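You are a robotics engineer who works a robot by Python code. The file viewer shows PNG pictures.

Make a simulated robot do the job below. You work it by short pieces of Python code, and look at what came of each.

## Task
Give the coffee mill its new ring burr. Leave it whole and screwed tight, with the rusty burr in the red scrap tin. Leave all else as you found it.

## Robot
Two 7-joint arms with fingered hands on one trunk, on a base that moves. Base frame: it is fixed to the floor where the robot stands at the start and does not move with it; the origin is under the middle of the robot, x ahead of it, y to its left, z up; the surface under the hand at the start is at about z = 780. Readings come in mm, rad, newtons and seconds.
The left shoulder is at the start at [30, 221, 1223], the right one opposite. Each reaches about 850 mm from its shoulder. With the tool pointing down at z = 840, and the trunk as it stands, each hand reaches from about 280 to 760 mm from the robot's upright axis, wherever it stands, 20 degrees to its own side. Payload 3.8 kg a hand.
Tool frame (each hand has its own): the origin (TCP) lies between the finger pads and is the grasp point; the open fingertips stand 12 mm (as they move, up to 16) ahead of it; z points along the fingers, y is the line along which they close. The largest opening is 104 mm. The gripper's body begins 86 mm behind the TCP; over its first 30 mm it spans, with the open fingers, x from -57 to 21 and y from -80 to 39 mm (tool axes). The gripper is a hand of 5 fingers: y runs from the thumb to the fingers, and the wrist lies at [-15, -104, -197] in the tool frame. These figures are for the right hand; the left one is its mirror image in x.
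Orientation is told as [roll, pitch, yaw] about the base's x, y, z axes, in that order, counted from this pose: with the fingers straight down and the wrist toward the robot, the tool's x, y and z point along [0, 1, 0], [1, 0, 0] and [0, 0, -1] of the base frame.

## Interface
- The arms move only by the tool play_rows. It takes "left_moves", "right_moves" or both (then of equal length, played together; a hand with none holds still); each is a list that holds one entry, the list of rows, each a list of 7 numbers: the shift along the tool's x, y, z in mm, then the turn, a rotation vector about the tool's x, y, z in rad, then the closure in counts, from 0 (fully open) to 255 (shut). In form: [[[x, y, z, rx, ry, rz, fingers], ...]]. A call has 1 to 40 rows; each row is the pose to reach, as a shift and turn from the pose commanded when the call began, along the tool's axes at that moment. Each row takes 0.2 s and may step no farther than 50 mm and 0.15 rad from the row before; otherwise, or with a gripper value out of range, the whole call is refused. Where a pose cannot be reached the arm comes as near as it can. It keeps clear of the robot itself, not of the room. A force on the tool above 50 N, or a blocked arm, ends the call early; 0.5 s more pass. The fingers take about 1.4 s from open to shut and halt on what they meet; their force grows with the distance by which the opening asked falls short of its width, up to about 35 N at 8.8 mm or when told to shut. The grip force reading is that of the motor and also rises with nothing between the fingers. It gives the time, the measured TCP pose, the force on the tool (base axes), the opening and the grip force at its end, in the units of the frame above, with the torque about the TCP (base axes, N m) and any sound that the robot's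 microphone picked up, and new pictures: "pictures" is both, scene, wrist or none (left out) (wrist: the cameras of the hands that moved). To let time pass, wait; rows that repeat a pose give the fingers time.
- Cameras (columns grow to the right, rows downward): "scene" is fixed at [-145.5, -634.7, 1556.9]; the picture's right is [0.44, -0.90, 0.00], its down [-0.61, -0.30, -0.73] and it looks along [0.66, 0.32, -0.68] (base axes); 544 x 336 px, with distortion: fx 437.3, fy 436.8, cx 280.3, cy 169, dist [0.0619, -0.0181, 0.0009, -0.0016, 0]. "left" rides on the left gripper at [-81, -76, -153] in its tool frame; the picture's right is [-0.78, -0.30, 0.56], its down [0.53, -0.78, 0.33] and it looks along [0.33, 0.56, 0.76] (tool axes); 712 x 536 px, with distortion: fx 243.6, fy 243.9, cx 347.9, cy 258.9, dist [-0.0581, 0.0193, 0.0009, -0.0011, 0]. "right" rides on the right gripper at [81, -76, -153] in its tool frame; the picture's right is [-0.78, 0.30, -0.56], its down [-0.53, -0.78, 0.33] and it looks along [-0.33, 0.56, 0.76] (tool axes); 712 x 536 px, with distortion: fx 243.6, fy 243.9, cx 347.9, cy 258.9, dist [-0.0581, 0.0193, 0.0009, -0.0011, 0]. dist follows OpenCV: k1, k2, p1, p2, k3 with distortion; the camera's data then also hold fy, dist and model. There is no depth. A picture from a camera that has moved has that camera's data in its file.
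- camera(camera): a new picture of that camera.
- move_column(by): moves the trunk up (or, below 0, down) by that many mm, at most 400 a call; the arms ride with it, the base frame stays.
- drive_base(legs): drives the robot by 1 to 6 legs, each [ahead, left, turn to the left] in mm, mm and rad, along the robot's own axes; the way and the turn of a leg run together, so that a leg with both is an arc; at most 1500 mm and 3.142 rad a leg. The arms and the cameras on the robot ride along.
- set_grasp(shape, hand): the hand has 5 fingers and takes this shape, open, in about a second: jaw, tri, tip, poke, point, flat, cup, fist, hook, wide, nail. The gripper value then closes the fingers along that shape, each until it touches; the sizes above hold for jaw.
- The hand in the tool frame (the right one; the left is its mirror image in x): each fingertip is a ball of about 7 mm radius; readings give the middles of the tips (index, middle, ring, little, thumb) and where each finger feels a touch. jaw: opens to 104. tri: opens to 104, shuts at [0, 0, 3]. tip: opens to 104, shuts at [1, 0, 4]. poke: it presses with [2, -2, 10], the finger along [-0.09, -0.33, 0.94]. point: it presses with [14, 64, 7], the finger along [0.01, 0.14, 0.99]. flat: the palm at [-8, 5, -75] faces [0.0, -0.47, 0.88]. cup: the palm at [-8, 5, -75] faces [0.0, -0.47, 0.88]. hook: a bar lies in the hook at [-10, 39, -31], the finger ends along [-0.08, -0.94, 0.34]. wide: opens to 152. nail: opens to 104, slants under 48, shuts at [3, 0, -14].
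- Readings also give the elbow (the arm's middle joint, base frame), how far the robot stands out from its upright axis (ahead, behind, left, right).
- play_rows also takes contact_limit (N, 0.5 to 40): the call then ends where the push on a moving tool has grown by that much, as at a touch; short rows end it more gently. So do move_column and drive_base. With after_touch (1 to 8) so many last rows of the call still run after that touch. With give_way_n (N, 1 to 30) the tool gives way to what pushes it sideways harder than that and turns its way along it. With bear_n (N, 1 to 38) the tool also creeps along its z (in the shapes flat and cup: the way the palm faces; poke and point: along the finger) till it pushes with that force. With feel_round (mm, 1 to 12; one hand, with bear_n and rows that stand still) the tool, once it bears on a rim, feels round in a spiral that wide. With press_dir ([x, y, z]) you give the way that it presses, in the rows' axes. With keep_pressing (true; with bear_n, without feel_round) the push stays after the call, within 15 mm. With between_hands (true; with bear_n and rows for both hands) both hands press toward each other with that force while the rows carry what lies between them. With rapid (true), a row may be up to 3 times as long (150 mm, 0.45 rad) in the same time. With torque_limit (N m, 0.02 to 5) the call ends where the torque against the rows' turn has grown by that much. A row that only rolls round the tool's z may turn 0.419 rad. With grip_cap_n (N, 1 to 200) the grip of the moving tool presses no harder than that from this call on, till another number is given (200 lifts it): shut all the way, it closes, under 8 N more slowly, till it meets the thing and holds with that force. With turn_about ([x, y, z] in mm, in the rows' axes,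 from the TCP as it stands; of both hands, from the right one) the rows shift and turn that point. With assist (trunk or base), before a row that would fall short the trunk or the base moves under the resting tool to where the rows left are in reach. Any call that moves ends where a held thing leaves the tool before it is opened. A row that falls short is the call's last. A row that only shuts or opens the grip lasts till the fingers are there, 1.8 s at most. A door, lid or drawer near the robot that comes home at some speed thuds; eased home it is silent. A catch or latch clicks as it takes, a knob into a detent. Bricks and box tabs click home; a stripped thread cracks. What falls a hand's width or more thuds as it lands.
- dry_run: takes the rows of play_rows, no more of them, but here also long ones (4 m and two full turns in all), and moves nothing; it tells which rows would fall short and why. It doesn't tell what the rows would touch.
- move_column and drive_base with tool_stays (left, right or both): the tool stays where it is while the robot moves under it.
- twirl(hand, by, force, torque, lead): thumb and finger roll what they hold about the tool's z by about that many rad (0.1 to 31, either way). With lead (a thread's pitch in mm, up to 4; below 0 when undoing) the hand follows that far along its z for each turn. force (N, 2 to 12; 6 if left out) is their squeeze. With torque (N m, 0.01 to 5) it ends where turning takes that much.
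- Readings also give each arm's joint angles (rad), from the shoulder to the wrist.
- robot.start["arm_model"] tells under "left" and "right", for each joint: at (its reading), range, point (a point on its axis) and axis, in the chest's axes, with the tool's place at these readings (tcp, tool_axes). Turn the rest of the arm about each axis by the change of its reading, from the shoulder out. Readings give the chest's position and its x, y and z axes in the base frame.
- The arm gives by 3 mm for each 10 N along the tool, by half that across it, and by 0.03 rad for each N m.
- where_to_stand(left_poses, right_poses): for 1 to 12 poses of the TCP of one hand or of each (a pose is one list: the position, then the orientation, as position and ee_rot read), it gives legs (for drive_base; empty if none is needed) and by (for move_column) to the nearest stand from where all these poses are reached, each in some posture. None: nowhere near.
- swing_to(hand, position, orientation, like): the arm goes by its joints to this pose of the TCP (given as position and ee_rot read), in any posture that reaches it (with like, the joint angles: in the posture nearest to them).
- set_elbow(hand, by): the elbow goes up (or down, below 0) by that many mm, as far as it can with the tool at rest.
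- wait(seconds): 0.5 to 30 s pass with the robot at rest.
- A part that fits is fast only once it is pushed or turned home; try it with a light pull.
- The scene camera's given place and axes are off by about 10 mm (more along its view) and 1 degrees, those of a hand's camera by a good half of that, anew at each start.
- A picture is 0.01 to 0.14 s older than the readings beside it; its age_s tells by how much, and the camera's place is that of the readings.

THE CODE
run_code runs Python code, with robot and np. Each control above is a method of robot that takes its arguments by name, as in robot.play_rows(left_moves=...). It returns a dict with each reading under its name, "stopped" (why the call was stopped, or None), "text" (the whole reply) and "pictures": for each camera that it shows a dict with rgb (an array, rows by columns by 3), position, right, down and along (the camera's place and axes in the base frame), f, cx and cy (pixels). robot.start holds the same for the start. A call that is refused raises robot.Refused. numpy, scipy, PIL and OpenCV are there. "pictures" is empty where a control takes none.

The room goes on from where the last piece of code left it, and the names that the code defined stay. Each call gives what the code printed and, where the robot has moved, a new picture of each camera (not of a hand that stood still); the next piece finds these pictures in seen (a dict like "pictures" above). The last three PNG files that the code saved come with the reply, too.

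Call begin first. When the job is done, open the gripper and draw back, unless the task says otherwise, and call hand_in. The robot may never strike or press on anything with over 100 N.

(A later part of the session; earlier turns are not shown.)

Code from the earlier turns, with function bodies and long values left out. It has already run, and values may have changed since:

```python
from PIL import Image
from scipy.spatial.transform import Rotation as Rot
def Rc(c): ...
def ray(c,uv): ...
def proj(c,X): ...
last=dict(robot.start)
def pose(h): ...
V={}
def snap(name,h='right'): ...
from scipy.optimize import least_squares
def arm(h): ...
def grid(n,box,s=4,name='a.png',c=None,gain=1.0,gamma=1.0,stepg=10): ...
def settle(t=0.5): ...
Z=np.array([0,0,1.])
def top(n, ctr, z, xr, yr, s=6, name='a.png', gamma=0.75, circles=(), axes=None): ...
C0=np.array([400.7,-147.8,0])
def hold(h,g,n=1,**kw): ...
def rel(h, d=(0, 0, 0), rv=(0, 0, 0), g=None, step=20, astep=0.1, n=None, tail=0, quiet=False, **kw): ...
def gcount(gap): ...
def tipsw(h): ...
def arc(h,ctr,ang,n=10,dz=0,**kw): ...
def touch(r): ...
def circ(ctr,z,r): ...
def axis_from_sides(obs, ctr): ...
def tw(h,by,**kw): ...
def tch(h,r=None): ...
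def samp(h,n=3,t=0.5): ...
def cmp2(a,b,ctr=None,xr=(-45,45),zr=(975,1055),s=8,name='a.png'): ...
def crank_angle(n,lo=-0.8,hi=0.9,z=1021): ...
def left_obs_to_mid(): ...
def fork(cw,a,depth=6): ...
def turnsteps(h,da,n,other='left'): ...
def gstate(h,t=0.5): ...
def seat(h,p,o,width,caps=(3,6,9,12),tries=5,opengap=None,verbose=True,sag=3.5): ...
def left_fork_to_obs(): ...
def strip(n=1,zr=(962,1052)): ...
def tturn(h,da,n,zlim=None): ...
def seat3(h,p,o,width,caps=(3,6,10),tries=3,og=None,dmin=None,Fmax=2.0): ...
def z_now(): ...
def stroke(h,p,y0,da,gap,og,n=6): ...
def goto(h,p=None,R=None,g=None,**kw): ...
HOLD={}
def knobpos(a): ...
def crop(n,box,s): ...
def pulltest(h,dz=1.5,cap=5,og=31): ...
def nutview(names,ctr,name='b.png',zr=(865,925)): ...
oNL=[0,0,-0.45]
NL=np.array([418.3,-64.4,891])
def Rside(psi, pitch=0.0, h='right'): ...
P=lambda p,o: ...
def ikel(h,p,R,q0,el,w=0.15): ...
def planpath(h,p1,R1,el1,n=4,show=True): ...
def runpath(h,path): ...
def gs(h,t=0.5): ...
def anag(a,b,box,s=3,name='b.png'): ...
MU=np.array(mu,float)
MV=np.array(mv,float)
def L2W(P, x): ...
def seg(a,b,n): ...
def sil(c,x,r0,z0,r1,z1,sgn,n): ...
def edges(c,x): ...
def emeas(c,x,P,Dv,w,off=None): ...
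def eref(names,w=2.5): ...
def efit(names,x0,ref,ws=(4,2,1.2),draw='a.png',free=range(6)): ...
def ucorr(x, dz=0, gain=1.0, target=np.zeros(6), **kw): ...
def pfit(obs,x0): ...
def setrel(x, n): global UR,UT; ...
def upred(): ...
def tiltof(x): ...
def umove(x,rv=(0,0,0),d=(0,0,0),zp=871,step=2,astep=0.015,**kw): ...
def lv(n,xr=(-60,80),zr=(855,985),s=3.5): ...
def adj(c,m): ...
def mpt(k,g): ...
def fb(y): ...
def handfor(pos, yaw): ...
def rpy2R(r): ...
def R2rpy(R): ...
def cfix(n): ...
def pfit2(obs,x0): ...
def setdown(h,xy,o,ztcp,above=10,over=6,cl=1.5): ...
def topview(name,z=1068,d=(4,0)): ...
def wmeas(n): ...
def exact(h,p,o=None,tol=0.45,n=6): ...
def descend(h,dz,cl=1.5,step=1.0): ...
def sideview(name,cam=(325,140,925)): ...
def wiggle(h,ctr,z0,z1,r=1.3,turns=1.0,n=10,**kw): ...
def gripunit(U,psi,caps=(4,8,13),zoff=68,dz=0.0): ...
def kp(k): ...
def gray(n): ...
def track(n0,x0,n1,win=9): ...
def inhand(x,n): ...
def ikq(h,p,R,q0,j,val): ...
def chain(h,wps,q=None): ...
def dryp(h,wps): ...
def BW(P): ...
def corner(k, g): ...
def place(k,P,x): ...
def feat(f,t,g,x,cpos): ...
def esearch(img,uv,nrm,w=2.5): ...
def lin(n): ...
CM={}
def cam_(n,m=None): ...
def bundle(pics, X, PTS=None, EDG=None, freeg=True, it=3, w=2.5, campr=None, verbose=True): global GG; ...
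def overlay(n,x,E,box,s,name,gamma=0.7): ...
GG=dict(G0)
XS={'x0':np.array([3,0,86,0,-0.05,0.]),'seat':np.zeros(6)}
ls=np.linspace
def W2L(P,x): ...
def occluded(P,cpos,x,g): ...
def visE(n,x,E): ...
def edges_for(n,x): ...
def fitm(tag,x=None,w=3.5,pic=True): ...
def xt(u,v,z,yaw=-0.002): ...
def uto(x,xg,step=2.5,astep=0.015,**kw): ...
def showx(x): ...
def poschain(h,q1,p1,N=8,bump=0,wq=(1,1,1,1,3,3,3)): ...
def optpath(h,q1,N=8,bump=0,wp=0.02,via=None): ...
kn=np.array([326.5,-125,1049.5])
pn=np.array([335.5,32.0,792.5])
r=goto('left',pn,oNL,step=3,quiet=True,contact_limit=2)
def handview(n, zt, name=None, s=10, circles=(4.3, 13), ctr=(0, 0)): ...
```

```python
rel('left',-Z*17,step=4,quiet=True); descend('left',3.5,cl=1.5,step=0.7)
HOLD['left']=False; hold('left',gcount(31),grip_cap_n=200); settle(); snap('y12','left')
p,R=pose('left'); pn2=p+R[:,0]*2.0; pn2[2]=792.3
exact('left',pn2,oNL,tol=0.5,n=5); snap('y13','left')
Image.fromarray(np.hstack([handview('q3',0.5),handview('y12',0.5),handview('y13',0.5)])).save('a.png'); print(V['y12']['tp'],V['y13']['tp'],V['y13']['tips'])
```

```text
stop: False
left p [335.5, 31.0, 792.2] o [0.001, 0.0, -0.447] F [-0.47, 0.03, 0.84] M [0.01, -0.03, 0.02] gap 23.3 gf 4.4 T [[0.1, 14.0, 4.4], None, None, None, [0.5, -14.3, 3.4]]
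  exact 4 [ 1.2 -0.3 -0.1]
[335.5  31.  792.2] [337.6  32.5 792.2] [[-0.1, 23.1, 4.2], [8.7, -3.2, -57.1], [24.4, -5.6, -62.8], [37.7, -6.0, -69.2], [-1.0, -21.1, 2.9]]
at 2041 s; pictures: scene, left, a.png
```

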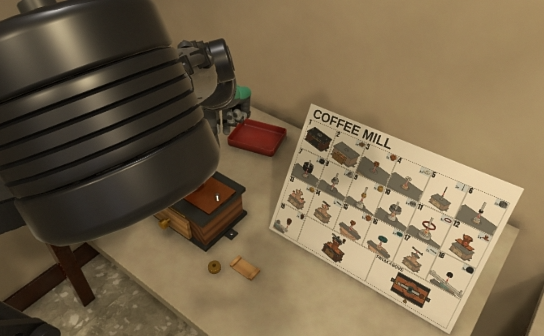

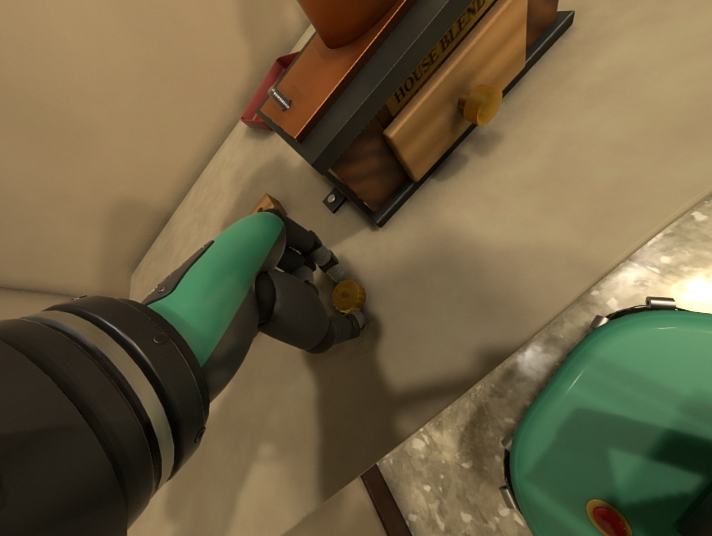

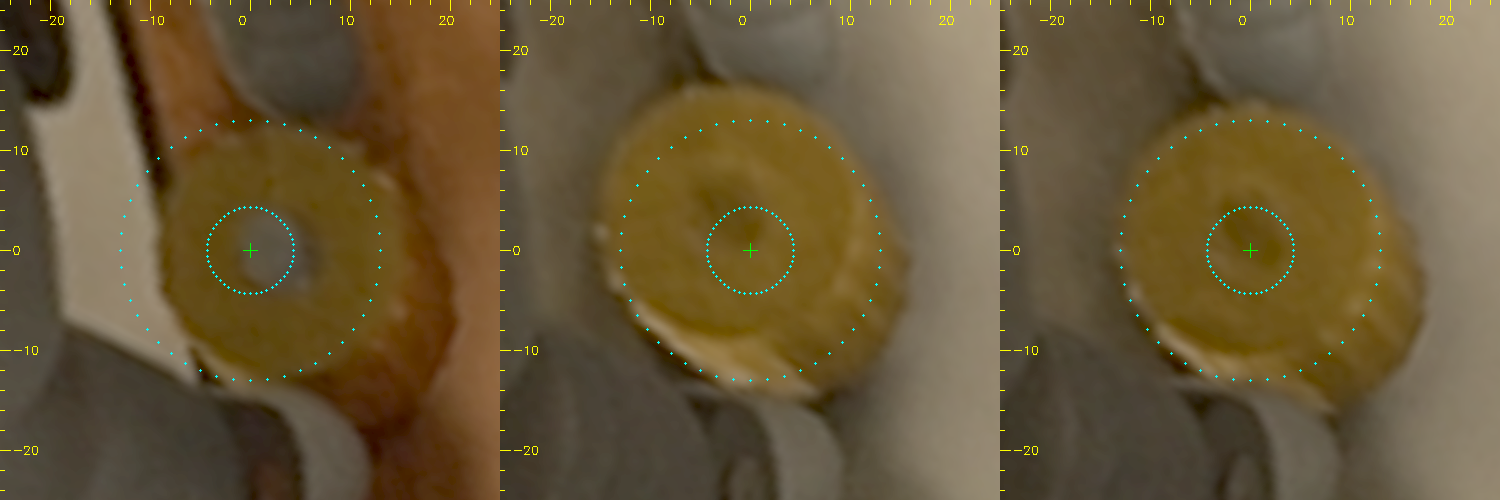

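```python
def mount(n):
    c=V[n]; return c['tR'].T@(c['position']-c['tp']),Rot.from_matrix(c['tR'].T@Rc(c))
for n in ['q2','q3','q7','y9','y10','y11','y12','y13']:
    a,b=mount(n); print(n,a.round(1),b.as_rotvec().round(4))
MT={}
for h in('left','right'):
    ns=[n for n in V if V[n].get('hand')==h and 'tp' in V[n]]
    MT[h]=(np.median([mount(n)[0] for n in ns],0),Rot.from_rotvec(np.median([mount(n)[1].as_rotvec() for n in ns],0)).as_matrix())
print(MT)
def toolcam(n):
    c=dict(V[n]); P,R=MT[c['hand']]; c['position']=P.copy(); c['right'],c['down'],c['along']=R.T; return c
def handview(n,zt=0.5,name=None,s=10,circles=(4.3,13),ctr=(0,0),w=25):
    return top(toolcam(n),ctr,zt,(-w,w),(-w,w),s=s,name=name,gamma=0.55,circles=circles,axes=(np.array([-1.,0,0]),np.array([0,1.,0])))
Image.fromarray(np.vstack([np.hstack([handview(n) for n in r_]) for r_ in (['q3','q6','q7'],['y10','y12','y13'])])).save('a.png')
```

```text
q2 [ -82.2  -75.9 -152.3] [-0.678 -0.671 -2.506]
q3 [ -82.6  -76.5 -150.9] [-0.677 -0.67  -2.505]
q7 [ -82.2  -77.5 -151.5] [-0.673 -0.672 -2.505]
y9 [ -81.8  -74.8 -152.2] [-0.673 -0.673 -2.506]
y10 [ -80.2  -77.2 -151.4] [-0.673 -0.675 -2.505]
y11 [ -80.8  -76.7 -153. ] [-0.673 -0.669 -2.505]
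y12 [ -81.2  -76.9 -153. ] [-0.675 -0.672 -2.502]
y13 [ -79.6  -77.1 -151.5] [-0.674 -0.672 -2.507]
{'left': (array([ -81.45 ,  -77.   , -152.237]), array([[-0.776,  0.535,  0.334],
       [-0.296, -0.777,  0.556],
       [ 0.557,  0.333,  0.761]])), 'right': (array([  81.112,  -76.734, -152.243]), array([[-0.776, -0.535, -0.334],
       [ 0.296, -0.777,  0.556],
       [-0.557,  0.333,  0.761]]))}
at 2041 s; pictures: a.png
```

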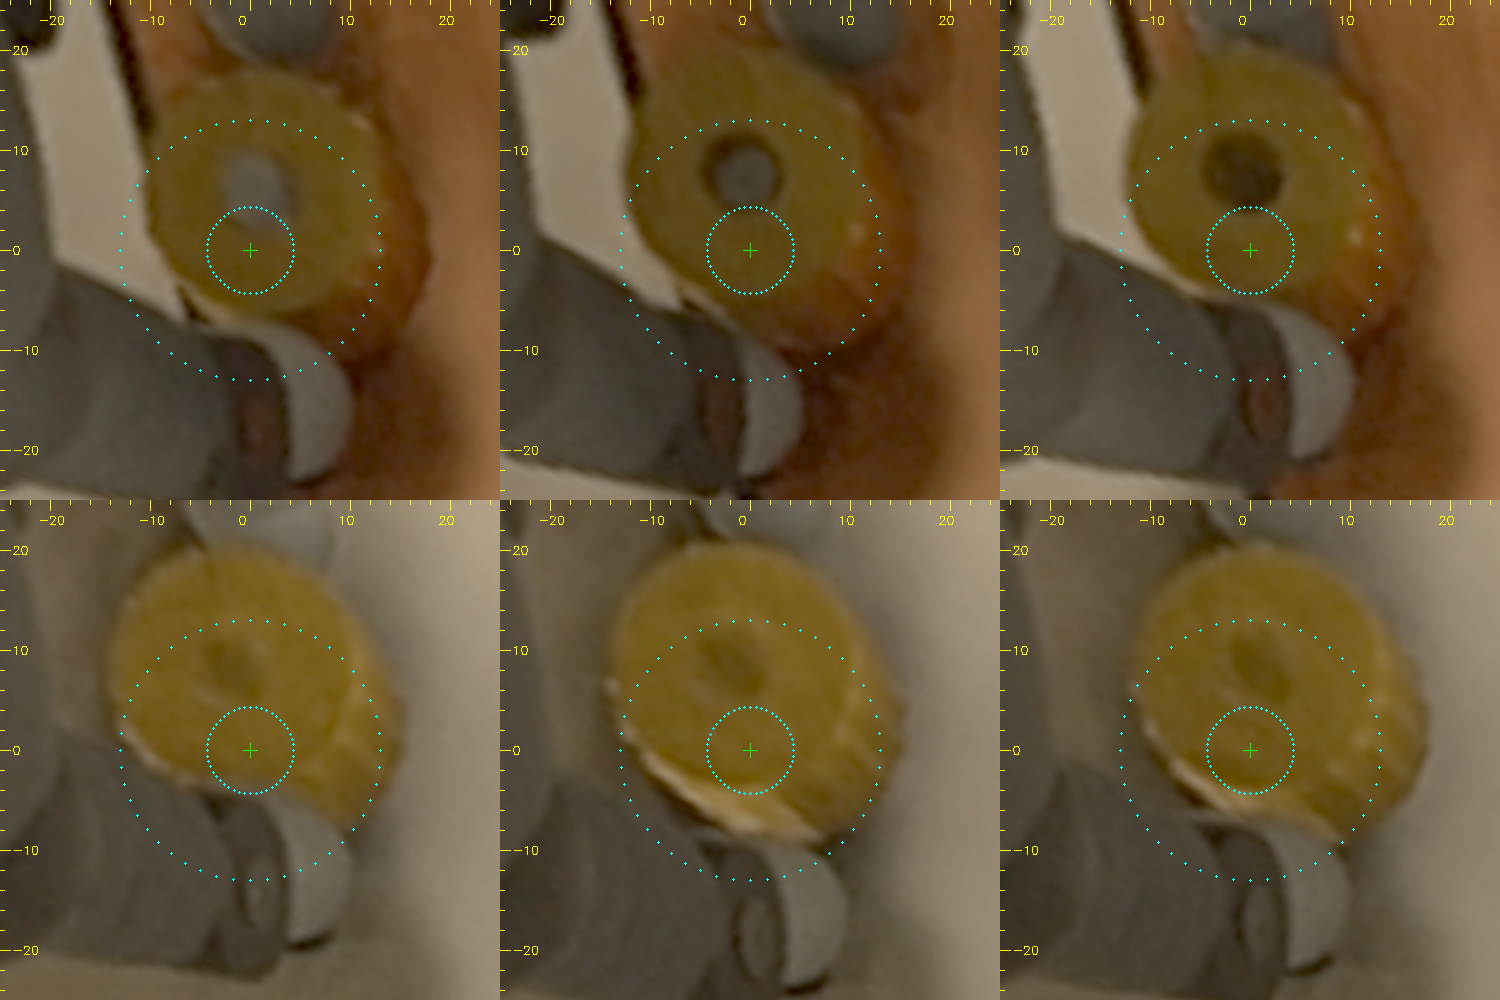

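```python
p,R=pose('left'); rel('left',-R[:,0]*0.9,quiet=True)
hold('left',gcount(29)); hold('left',255,grip_cap_n=3); hold('left',255,grip_cap_n=6); gs('left'); HOLD['left']=True
snap('y14','left')
rel('left',Z*30,step=6,quiet=True)
goto('left',[360,20,930],oNL,step=20,quiet=True); goto('left',[402,-32,918],oNL,step=12,quiet=True); gs('left'); arm('left'); snap('y15','left')
Image.fromarray(np.hstack([handview(n,ctr=(0,6)) for n in ['q7','y14','y15']])).save('a.png')
grid('y15',(220,100,560,400),3,'b.png',gamma=0.6);
```

```text
left p [334.8, 32.7, 792.4] o [0.001, 0.0, -0.449] F [-1.36, 1.05, 4.11] M [0.02, 0.07, 0.0] gap 22.3 gf 5.6 T [[-1.4, 13.4, 5.9], None, None, None, [-0.7, -16.4, 5.8]]
left p [402.1, -30.9, 918.1] o [-0.003, 0.004, -0.455] F [-0.07, -0.09, -0.63] M [-0.05, 0.0, 0.02] gap 21.4 gf 6.1 T [[-0.8, 14.1, 4.1], None, None, None, [-0.8, -12.9, 3.7]]
left q [0.55, 0.241, -0.852, 1.663, 0.295, -1.243, 0.442] elbow [102.7, 269.1, 1057.8]
at 2050 s; pictures: scene, left, a.png, b.png
```

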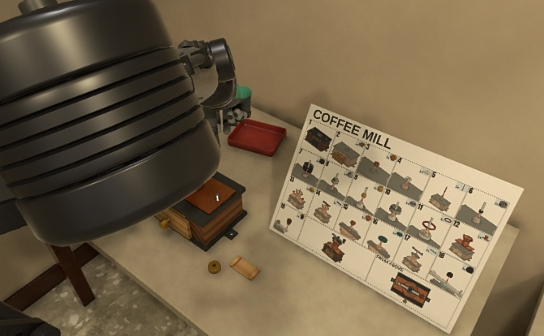

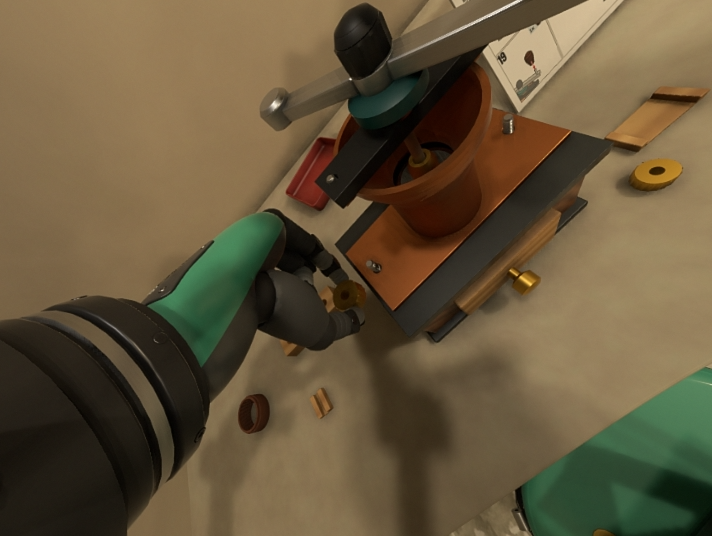

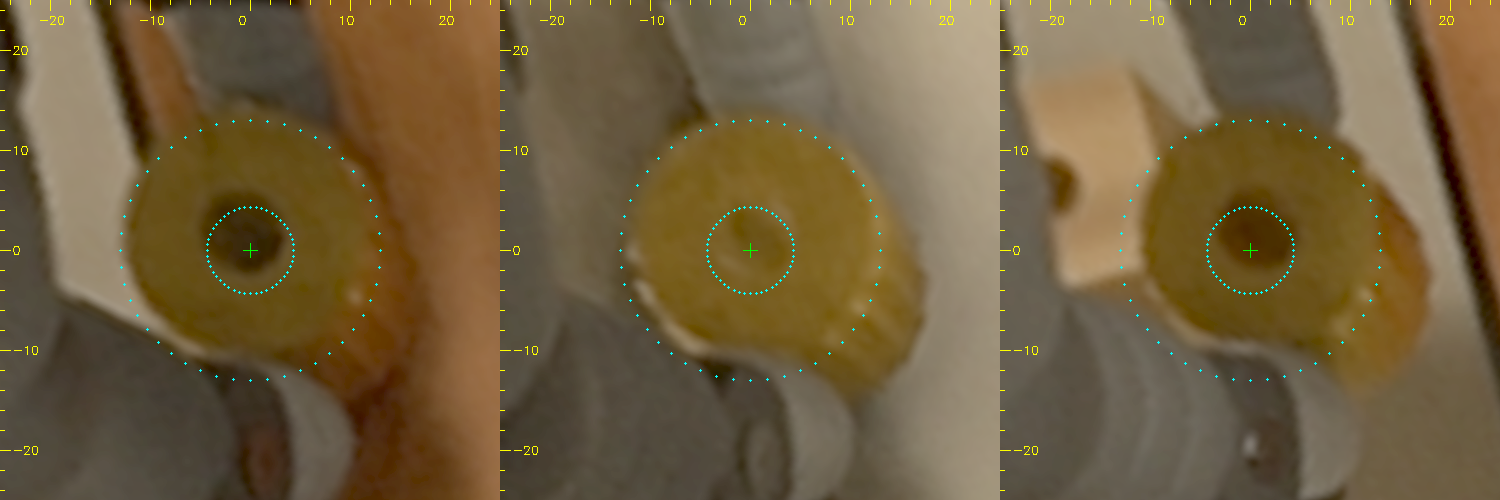

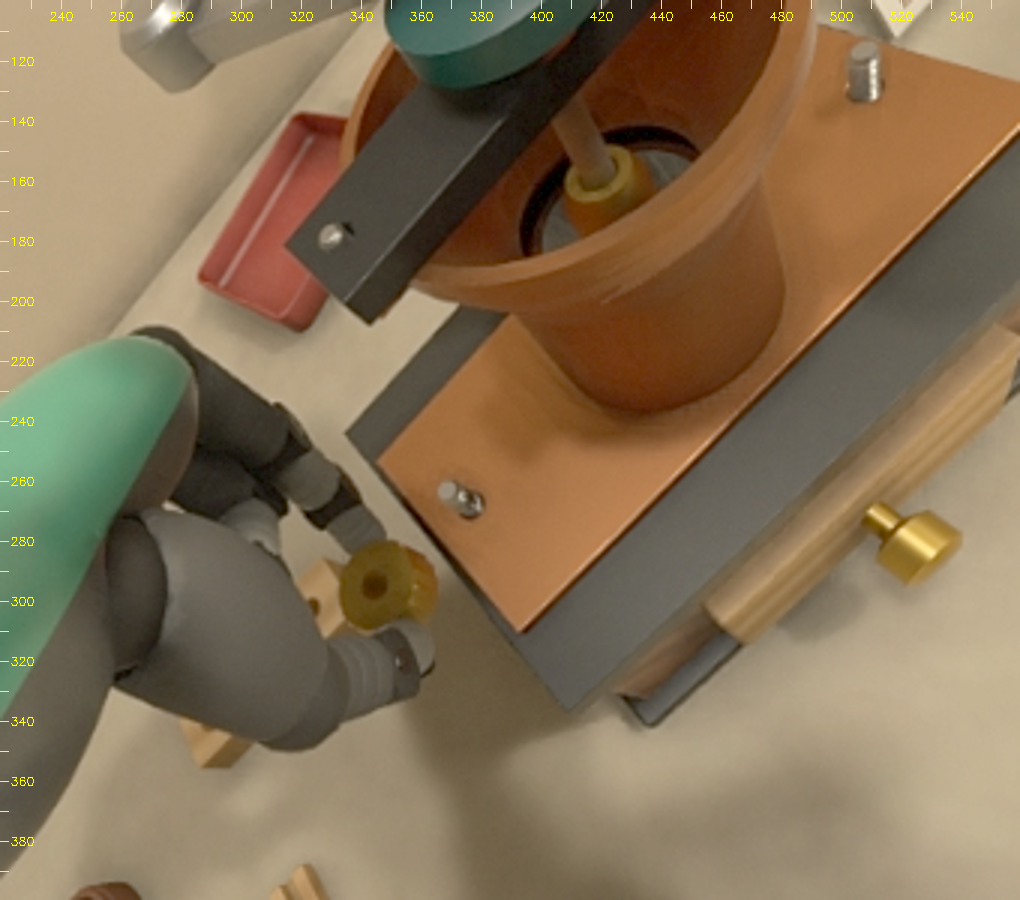

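```python
ET=[(('pBL','pFL'),ls(.05,.95,16)),(('pFL','pFR'),ls(.02,.95,24)),(('pBL','pBR'),ls(.02,.2,8)),(('pFR','pBR'),ls(.05,.6,8)),(('xBL','xFL'),ls(.03,.97,20)),(('xFLb','xFRb'),ls(.02,.9,20)),(('xFL','xFR'),ls(.02,.9,14)),(('xBL','xBR'),ls(.02,.18,8)),(('xFR','xBR'),ls(.03,.2,5))]
XS['seat']=np.zeros(6)
P15={'y15':[('sL',(220+449/3-.5,100+491/3-.5)),('sR',(220+865/3-.5,100+51/3-.5)),('pBL',(220+376/3-.5,100+463/3-.5)),('pFL',(220+523/3-.5,100+632/3-.5)),('xBL',(220+345/3-.5,100+433/3-.5))]}
CM['y15']=CM['x0l'].copy(); prL=(CM['x0l'],np.array([1.5,1.5,1.5,4,4,4]))
bundle({'y15':'seat'},XS,P15,None,freeg=False,campr={'y15':prL})
bundle({'y15':'seat'},XS,P15,{'y15':ET},freeg=False,campr={'y15':prL},w=1.5)
c=cam_('y15'); print('cam',c['position'],V['y15']['position'])
for k,uv in P15['y15'][:2]: print(k,proj(c,BW(corner(k,GG)))-uv)
overlay('y15',XS['seat'],ET,(300,100,640,360),4,'b.png',.6)
goto('left',[418.3,-63.5,908],oNL,step=5,quiet=True,contact_limit=2); gs('left'); snap('y16','left')
grid('y16',(290,230,420,350),8,'a.png',gamma=0.55);
```

```text
y15 [ 1.6 -2.6  0.5 -1.8  2.  -2.5]
seat uv -0.18 0.09 z 871.0 rot(u,v,z) [-0.0, -0.0, 0.0099] sd [0.64 0.55 0.1  0.1  0.1  0.83]
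y15 [ 1.9 -2.   0.6  0.4  1.7 -1.9]
[('y15', ('pFR', 'pBR'), -0.25, 0.36), ('y15', ('xFLb', 'xFRb'), -0.25, 0.42), ('y15', ('xFL', 'xFR'), 0.52, 0.48), ('y15', ('xFR', 'xBR'), 0.97, 0.86)]
seat uv -0.68 0.41 z 871.24 rot(u,v,z) [-0.0004, 0.0001, 0.0042] sd [0.16 0.15 0.28 0.11 0.1  0.18]
cam [ 289.835  -68.345 1079.957] [ 298.4  -69.7 1071.8]
sL [ 0.154 -0.622]
sR [-0.446 -0.059]
left p [418.8, -64.2, 907.6] o [0.005, 0.0, -0.447] F [-0.19, 0.25, -0.57] M [0.03, 0.04, -0.02] gap 21.4 gf 5.8 T [[0.3, 13.5, 3.5], None, None, None, [-0.7, -13.2, 3.4]]
at 2052 s; pictures: scene, left, b.png, a.png
```

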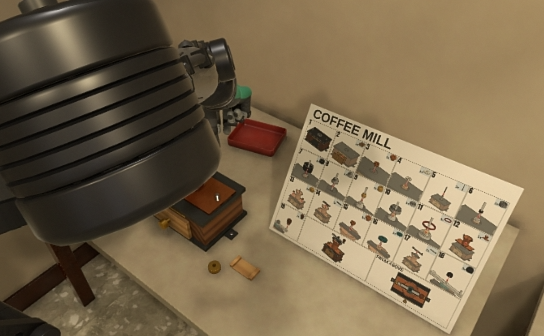

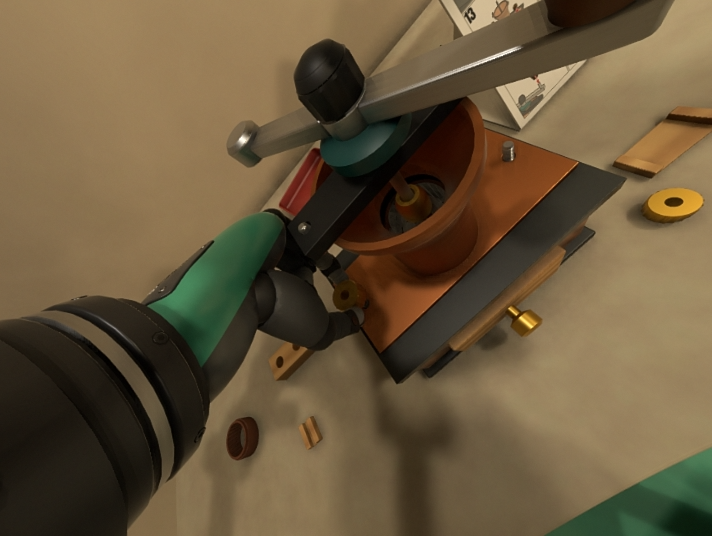

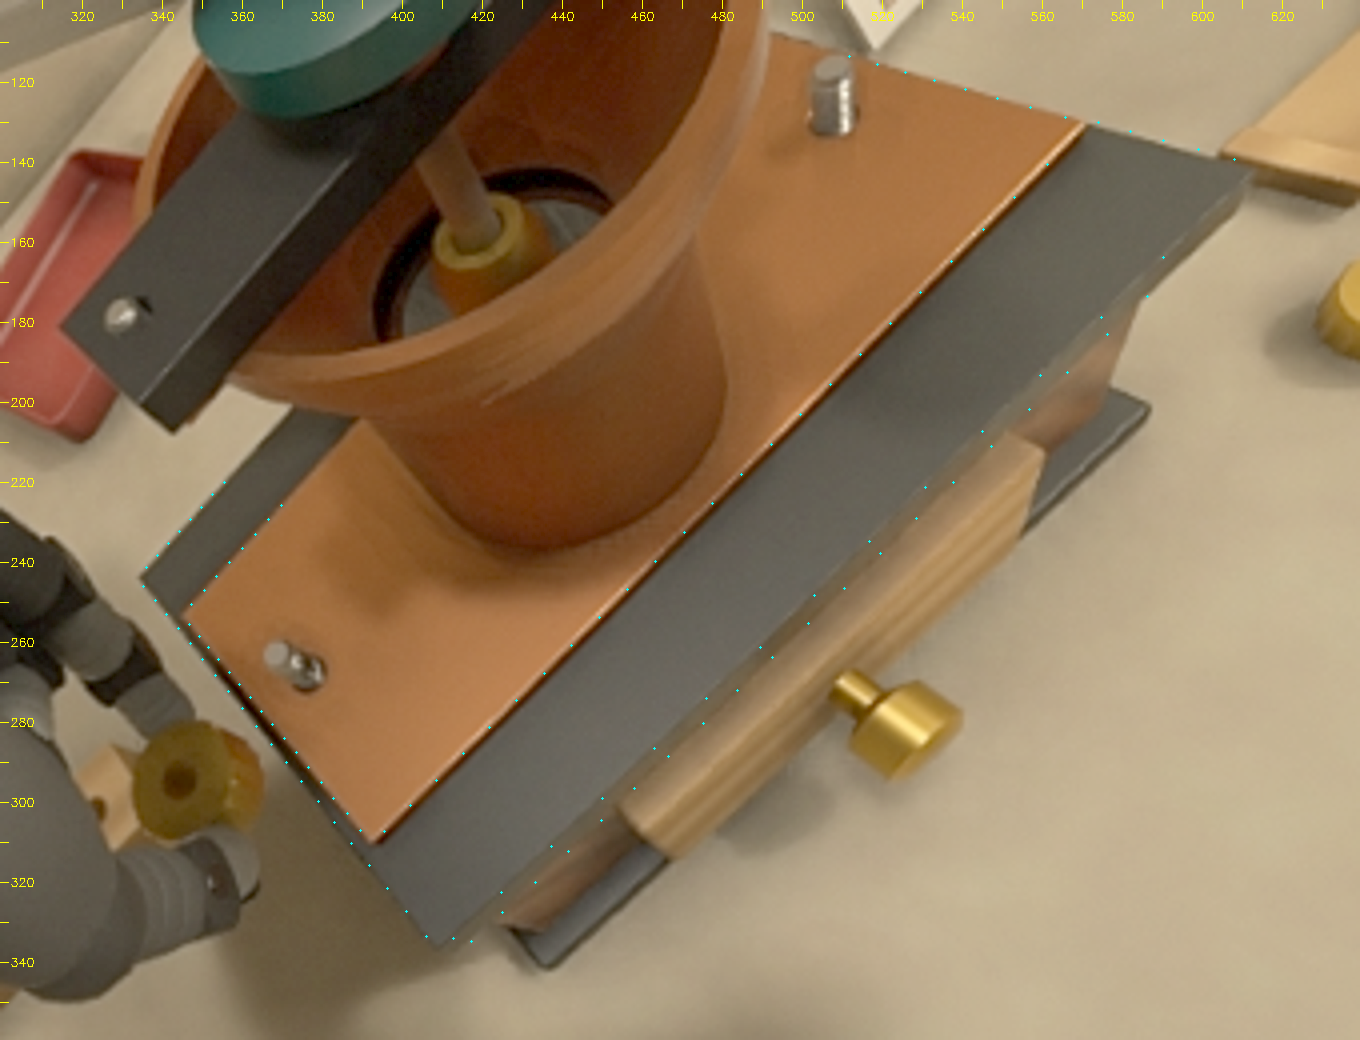

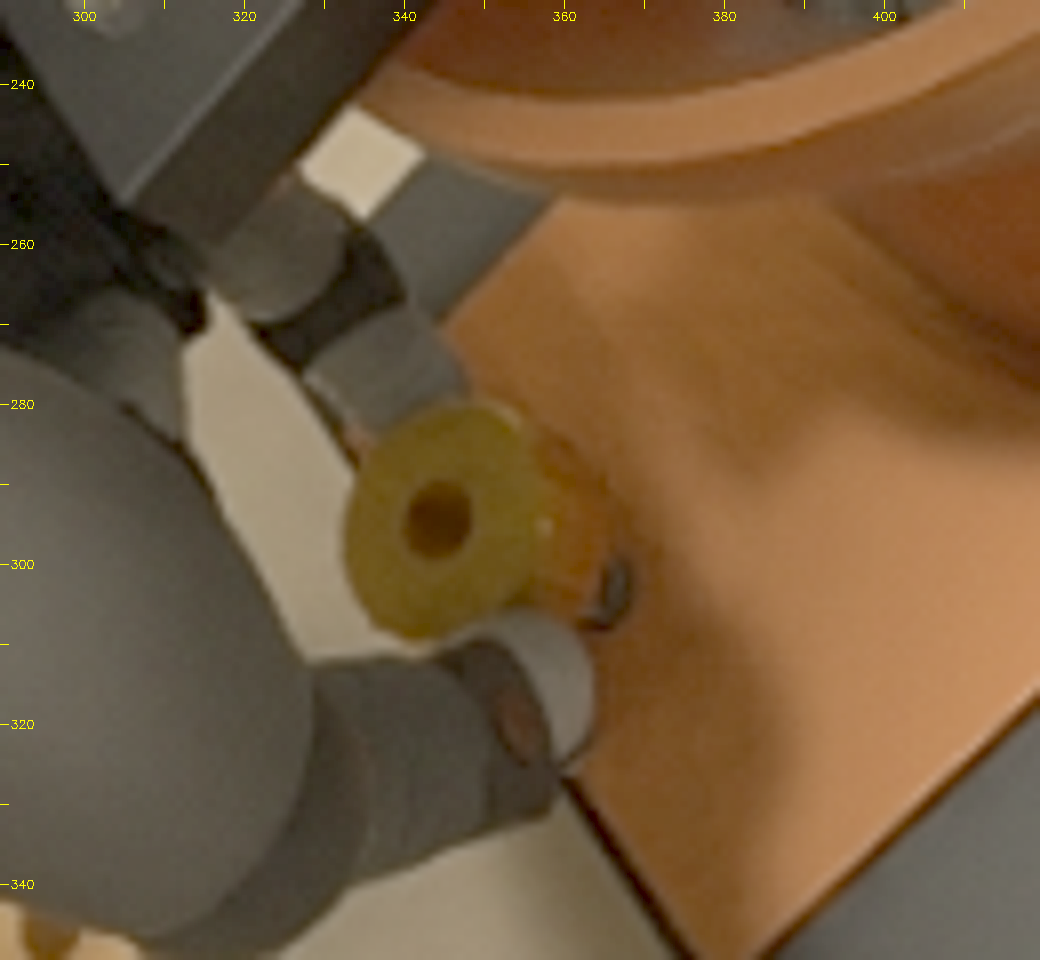

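```python
ET2=[(('pBL','pFL'),ls(.75,.97,8)),(('pFL','pFR'),ls(.02,.95,24)),(('pBL','pBR'),ls(.08,.18,6)),(('pFR','pBR'),ls(.05,.6,8)),(('xBL','xFL'),ls(.68,.97,12)),(('xFLb','xFRb'),ls(.02,.9,20)),(('xBL','xBR'),ls(.1,.16,4)),(('xFR','xBR'),ls(.03,.18,5))]
def camfit(n,x,E=None,m0=None,w=3):
    m0=CM['y15'] if m0 is None else m0; m=m0.copy(); E=E or ET2
    for ww in (w,w,1.5):
        c=cam_(n,m); me=[]
        for f,t in E:
            P=feat(f,t,GG,x,c['position']); uv=proj(c,P); tg=proj(c,feat(f,t+1e-3,GG,x,c['position']))-uv; tg/=np.linalg.norm(tg,axis=1)[:,None]; nr=np.c_[-tg[:,1],tg[:,0]]
            o,s_=esearch(lin(n),uv,nr,ww); ok=np.isfinite(o)&(s_>2.5)
            if ok.sum(): me.append((P[ok],(uv+np.nan_to_num(o)[:,None]*nr)[ok],nr[ok]))
        P,U_,Nn=[np.vstack(a) for a in zip(*me)]
        s=least_squares(lambda m:np.r_[((proj(cam_(n,m),P)-U_)*Nn).sum(1)/0.4,(m-m0)/[1.2,1.2,1.2,2.5,2.5,2.5]],m,loss='soft_l1'); m=s.x
    CM[n]=m; return cam_(n)
def px_from_hand(n,xy,zt=0.5): return proj(toolcam(n),np.array([-xy[0],xy[1],zt]))
def nutoff(n,uv,side_,dist=None):
    c=cam_(n); d=ray(c,np.array(uv,float)); S=BW([0,side_*GG['sv'],0]); e=d[:2]/np.linalg.norm(d[:2]); w_=S[:2]-c['position'][:2]
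    t=(w_@e)/np.linalg.norm(d[:2]); P=c['position']+t*d
    print(n,'cam',c['position'].round(1),'tcp z',V[n]['tp'][2],'closest: dist %.1f z %.1f'%(t,P[2]),'miss',(P[:2]-S[:2]).round(2))
    if dist: P=c['position']+dist*d; print('   at dist',dist,'offset',(P[:2]-S[:2]).round(2),'z %.1f'%P[2]); return P[:2]-S[:2]
xs0=np.r_[-0.66*MU-1.07*MV,0,0,-0.0048]
for n,xy in (('q3',(1.5,5.7)),('q7',(-0.7,7.8))):
    camfit(n,xs0); nutoff(n,px_from_hand(n,xy),1)
camfit('y16',XS['seat']); nutoff('y16',(344.25,294.4),1)
print(px_from_hand('y16',(0.8,7.8)))
overlay('y16',XS['seat'],ET2,(300,100,640,400),4,'b.png',.6);
for n in ['q3','q7','y14','y16']: print(n,V[n]['tips'][0],V[n]['tips'][4],V[n]['position'])
```

```text
q3 cam [ 305.9 -103.5 1053.6] tcp z 892.9 closest: dist 202.1 z 889.9 miss [ 0.1  -0.28]
q7 cam [ 306.3 -103.2 1055.8] tcp z 894.2 closest: dist 198.1 z 896.7 miss [ 0.08 -0.22]
y16 cam [ 305.5 -103.2 1068.2] tcp z 907.6 closest: dist 198.5 z 909.2 miss [ 0.2 -0.6]
[344.573 294.852]
q3 [-0.4, 20.8, 3.9] [0.3, -22.0, 2.9] [ 314.6 -104.4 1044.1]
q7 [-0.4, 16.8, 3.9] [-0.5, -20.4, 2.8] [ 315.1 -104.  1045.8]
y14 [-0.2, 18.2, 3.1] [0.5, -19.0, 2.8] [232.5  -7.7 944.3]
y16 [-0.2, 18.2, 3.1] [0.1, -18.7, 3.0] [ 314.5 -103.8 1059.6]
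at 2052 s; pictures: b.png
```

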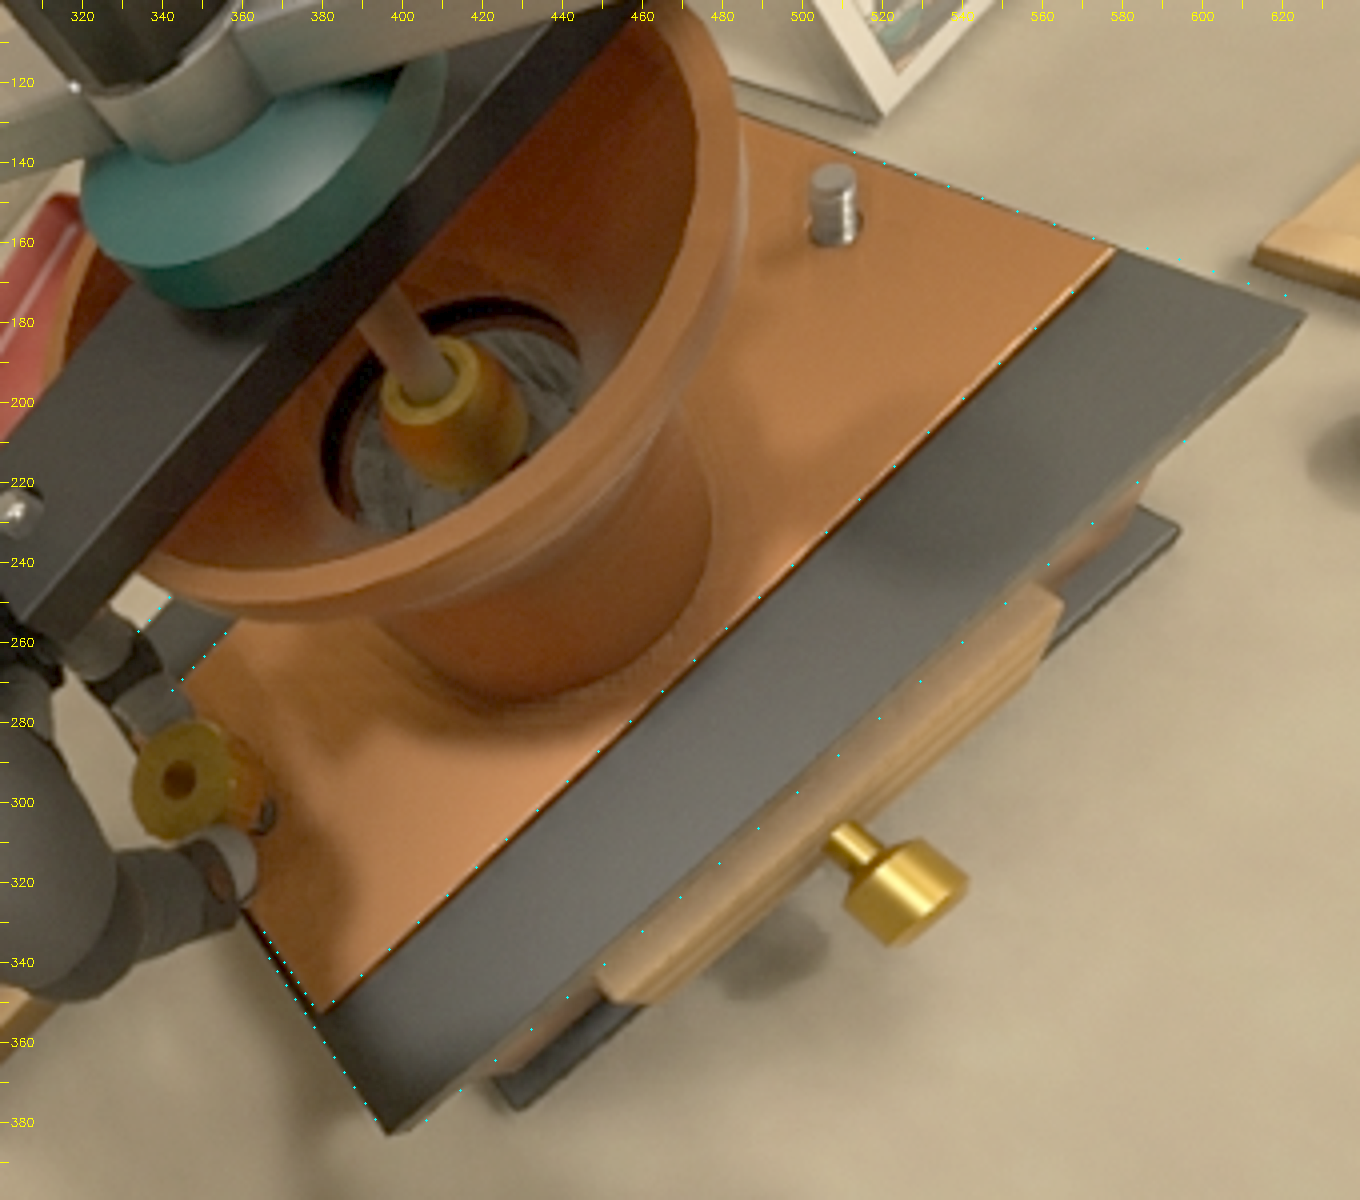

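```python
rel('left',[-1.4,0,0],quiet=True); gs('left'); snap('y17','left'); camfit('y17',XS['seat']); off=nutoff('y17',(344.25,294.4),1,dist=198.5*161.3/159.0)
if np.linalg.norm(off)>0.7: rel('left',[-off[0],-off[1],0],quiet=True); gs('left')
r=rel('left',-Z*7,step=0.6,quiet=True,contact_limit=1.0); print(r['stopped']); gs('left'); snap('y18','left')
Image.fromarray(np.hstack([handview(n,ctr=(0,6)) for n in ['y16','y17','y18']])).save('a.png')
camfit('y18',XS['seat']); nutoff('y18',(344.25,294.4),1,dist=198.5*161.3/159.0)
```

```text
left p [417.8, -63.1, 907.7] o [0.005, 0.0, -0.447] F [0.08, -0.1, -0.47] M [0.05, -0.02, -0.01] gap 21.5 gf 5.9 T [[0.1, 13.5, 3.5], None, None, None, [0.7, -12.8, 2.8]]
y17 cam [ 304.2 -103.1 1068.8] tcp z 907.7 closest: dist 200.5 z 908.2 miss [-0.    0.01]
   at dist 201.37138364779875 offset [0.48 0.18] z 907.5
stopped in row 10 (left hand): the force on the tool changed by as much as was asked; the commanded pose now lies on the row's line, as far along as the tool got
left p [418.3, -62.9, 904.7] o [0.003, 0.0, -0.447] F [0.28, 1.1, -0.65] M [-0.08, 0.05, 0.01] gap 21.5 gf 5.9 T [[-0.2, 13.7, 3.4], None, None, None, [-0.7, -13.4, 3.1]]
y18 cam [ 304.8 -103.7 1064.8] tcp z 904.7 closest: dist 200.5 z 903.9 miss [ 0.18 -0.54]
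   at dist 201.37138364779875 offset [ 0.65 -0.38] z 903.2
at 2056 s; pictures: scene, left, a.png
```

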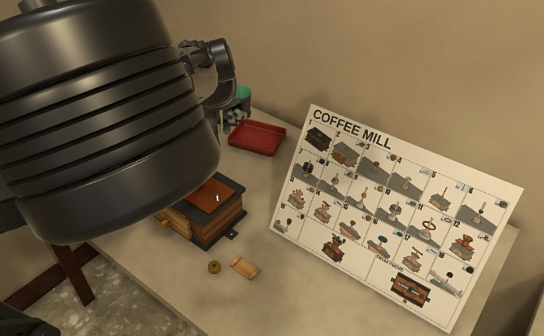

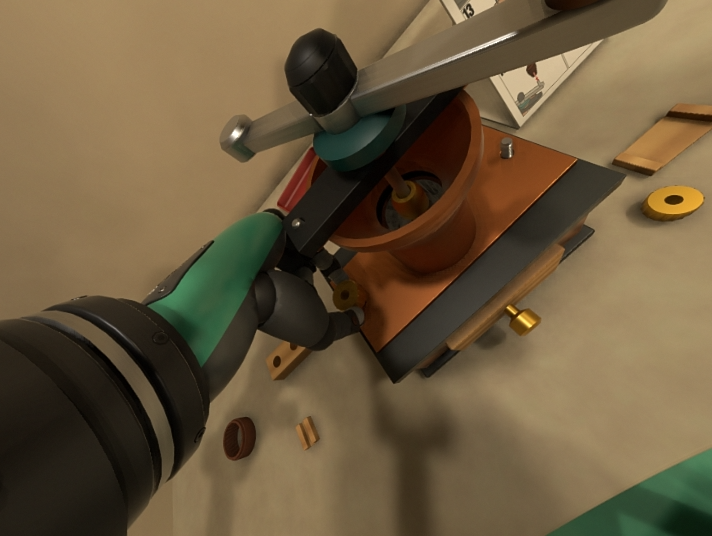

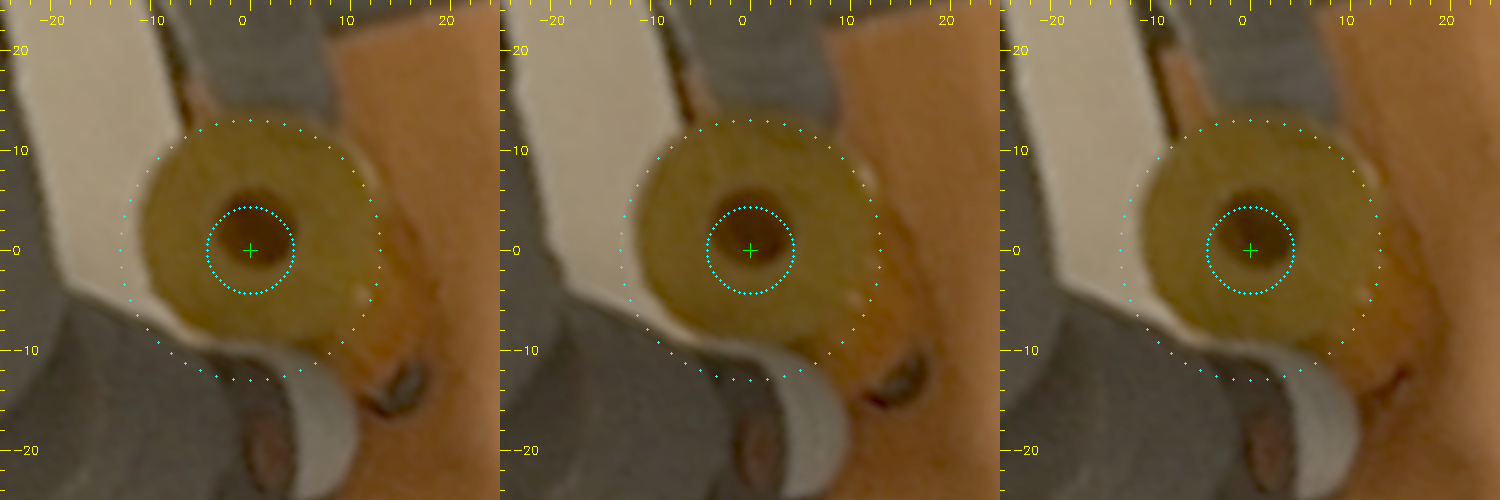

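```python
rel('left',[0,0,0],np.cross(Z,MV)*0.022,quiet=True,astep=0.008); gs('left')
r=rel('left',-Z*6,step=0.7,quiet=True,contact_limit=1.5); print(r['stopped']); gs('left'); snap('y19','left')
Image.fromarray(np.hstack([handview(n,ctr=(0,6)) for n in ['q7','y18','y19']])).save('a.png')
camfit('y19',XS['seat']); nutoff('y19',(344.25,294.4),1,dist=201)
```

```text
left p [418.0, -62.7, 904.7] o [-0.015, -0.008, -0.448] F [-0.07, -0.13, -0.85] M [0.03, 0.0, 0.01] gap 23.6 gf 5.5 T [[0.1, 12.7, 3.0], None, None, None, [0.5, -12.6, 3.0]]
None
left p [417.8, -63.4, 898.1] o [-0.015, -0.008, -0.448] F [-0.15, 0.31, -0.58] M [0.0, 0.0, 0.0] gap 23.7 gf 6.1 T [[0.1, 12.0, 2.6], None, None, None, [-0.3, -12.8, 3.2]]
y19 cam [ 304.6 -100.2 1059.6] tcp z 898.1 closest: dist 200.6 z 897.9 miss [ 0.21 -0.68]
   at dist 201 offset [ 0.44 -0.61] z 897.6
at 2060 s; pictures: scene, left, a.png
```

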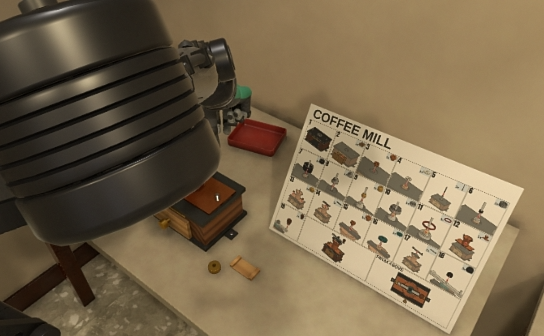

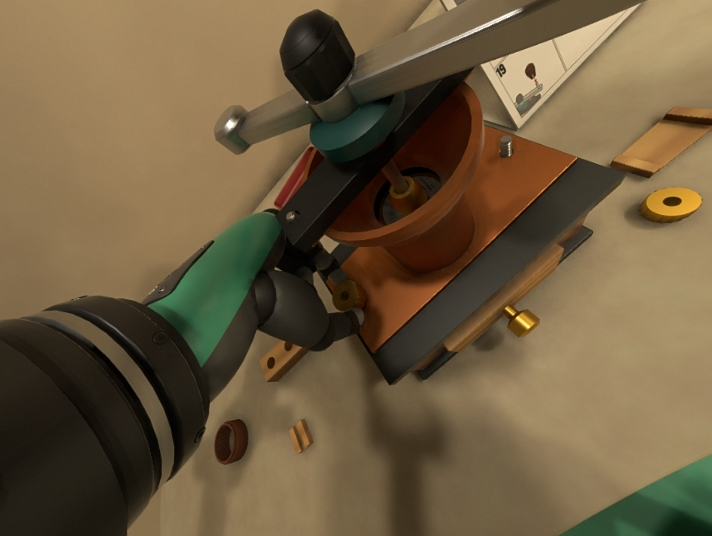

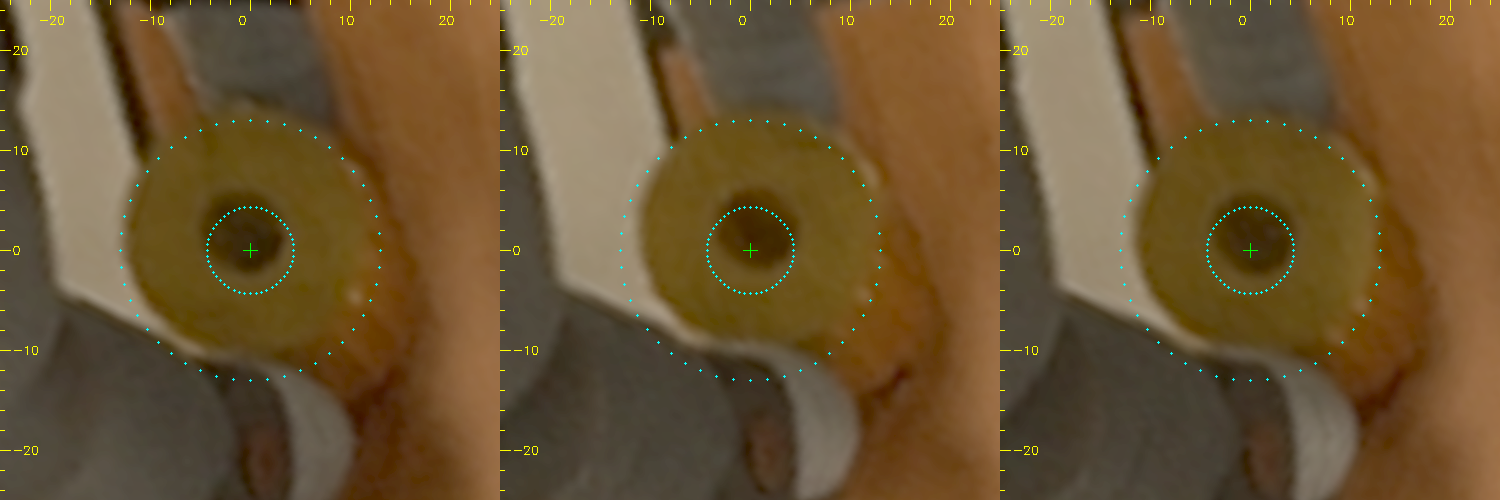

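```python
r=rel('left',-Z*5.5,step=0.6,quiet=True,contact_limit=1.5); print(r['stopped']); gs('left'); snap('y20','left')
HOLD['left']=False
hold('left',gcount(30),grip_cap_n=200); gs('left'); snap('y21','left')
p,_=pose('left'); rel('left',[0,0,893.2-p[2]],quiet=True); gs('left')
r=tw('left',6.5,force=7); print(r['text'][:600]); gs('left'); snap('y22','left')
Image.fromarray(np.hstack([handview(n,ctr=(0,6),s=8) for n in ['y20','y21','y22','q3']])).save('a.png')
```

```text
stopped in row 9 (left hand): the force on the tool changed by as much as was asked; the commanded pose now lies on the row's line, as far along as the tool got
left p [418.1, -63.4, 894.0] o [-0.015, -0.008, -0.448] F [0.3, 1.0, -1.07] M [0.03, 0.02, 0.0] gap 24.0 gf 6.1 T [[0.1, 12.9, 3.5], None, None, None, [0.2, -12.5, 2.9]]
left p [418.0, -63.7, 894.5] o [-0.015, -0.008, -0.448] F [0.31, -0.15, -0.23] M [0.0, -0.01, 0.03] gap 29.8 gf 0.2 T []
left p [418.3, -63.6, 893.0] o [-0.015, -0.008, -0.448] F [0.73, 0.1, 0.11] M [-0.02, 0.05, 0.0] gap 29.5 gf 0.1 T []
left pos [418.3 -63.4 892.9] rot [-0.015, -0.008, -0.448] F [-0.1, -0.2, 0.2] M [-0.03, 0.01, -0.01] gap 30.9 gf 0.0 stop: None
  | fingers rolled: 6.475 / strokes: 11
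  tips [-0.7, 22.6, 4.9] [1.5, -22.4, 3.6] []
time_s: 2090.3
left_position: [418.3, -63.4, 892.9]
left_ee_rot: [-0.015, -0.008, -0.448]
left_ft_force: [-0.1, -0.2, 0.2]
left_mean force: [-0.01, 0.34, -0.07]
left_moment: [-0.03, 0.01, -0.01]
left_finger_gap: 30.9
left_grip_force: 0.0
left_shape: tip
left_fingertips: [[-0.7, 22.6, 4.9], [8.5, -4.8, -51.1], [25.1, -6.6, -58.3], [35.9, -7.1, -65.0], [1.5, -22.4, 3.6]]
left_joint angles: [0.585, 0.145, -0.895, 1.485, 0.255, -1.14, 0.471]
left_elbow: [108.2, 241.6, 1059.6]
right_position: [330.3, -287.9, 1100.7]
right_ee_rot: [-0.005, 0.001, 0.403]
right_ft_force: [-0.9, 0.9, -0.8]
right_mean f
left p [418.3, -63.6, 893.0] o [-0.015, -0.008, -0.448] F [-0.14, 0.29, -0.43] M [-0.01, 0.01, -0.02] gap 30.9 gf 0.1 T []
at 2091 s; pictures: scene, left, a.png
```

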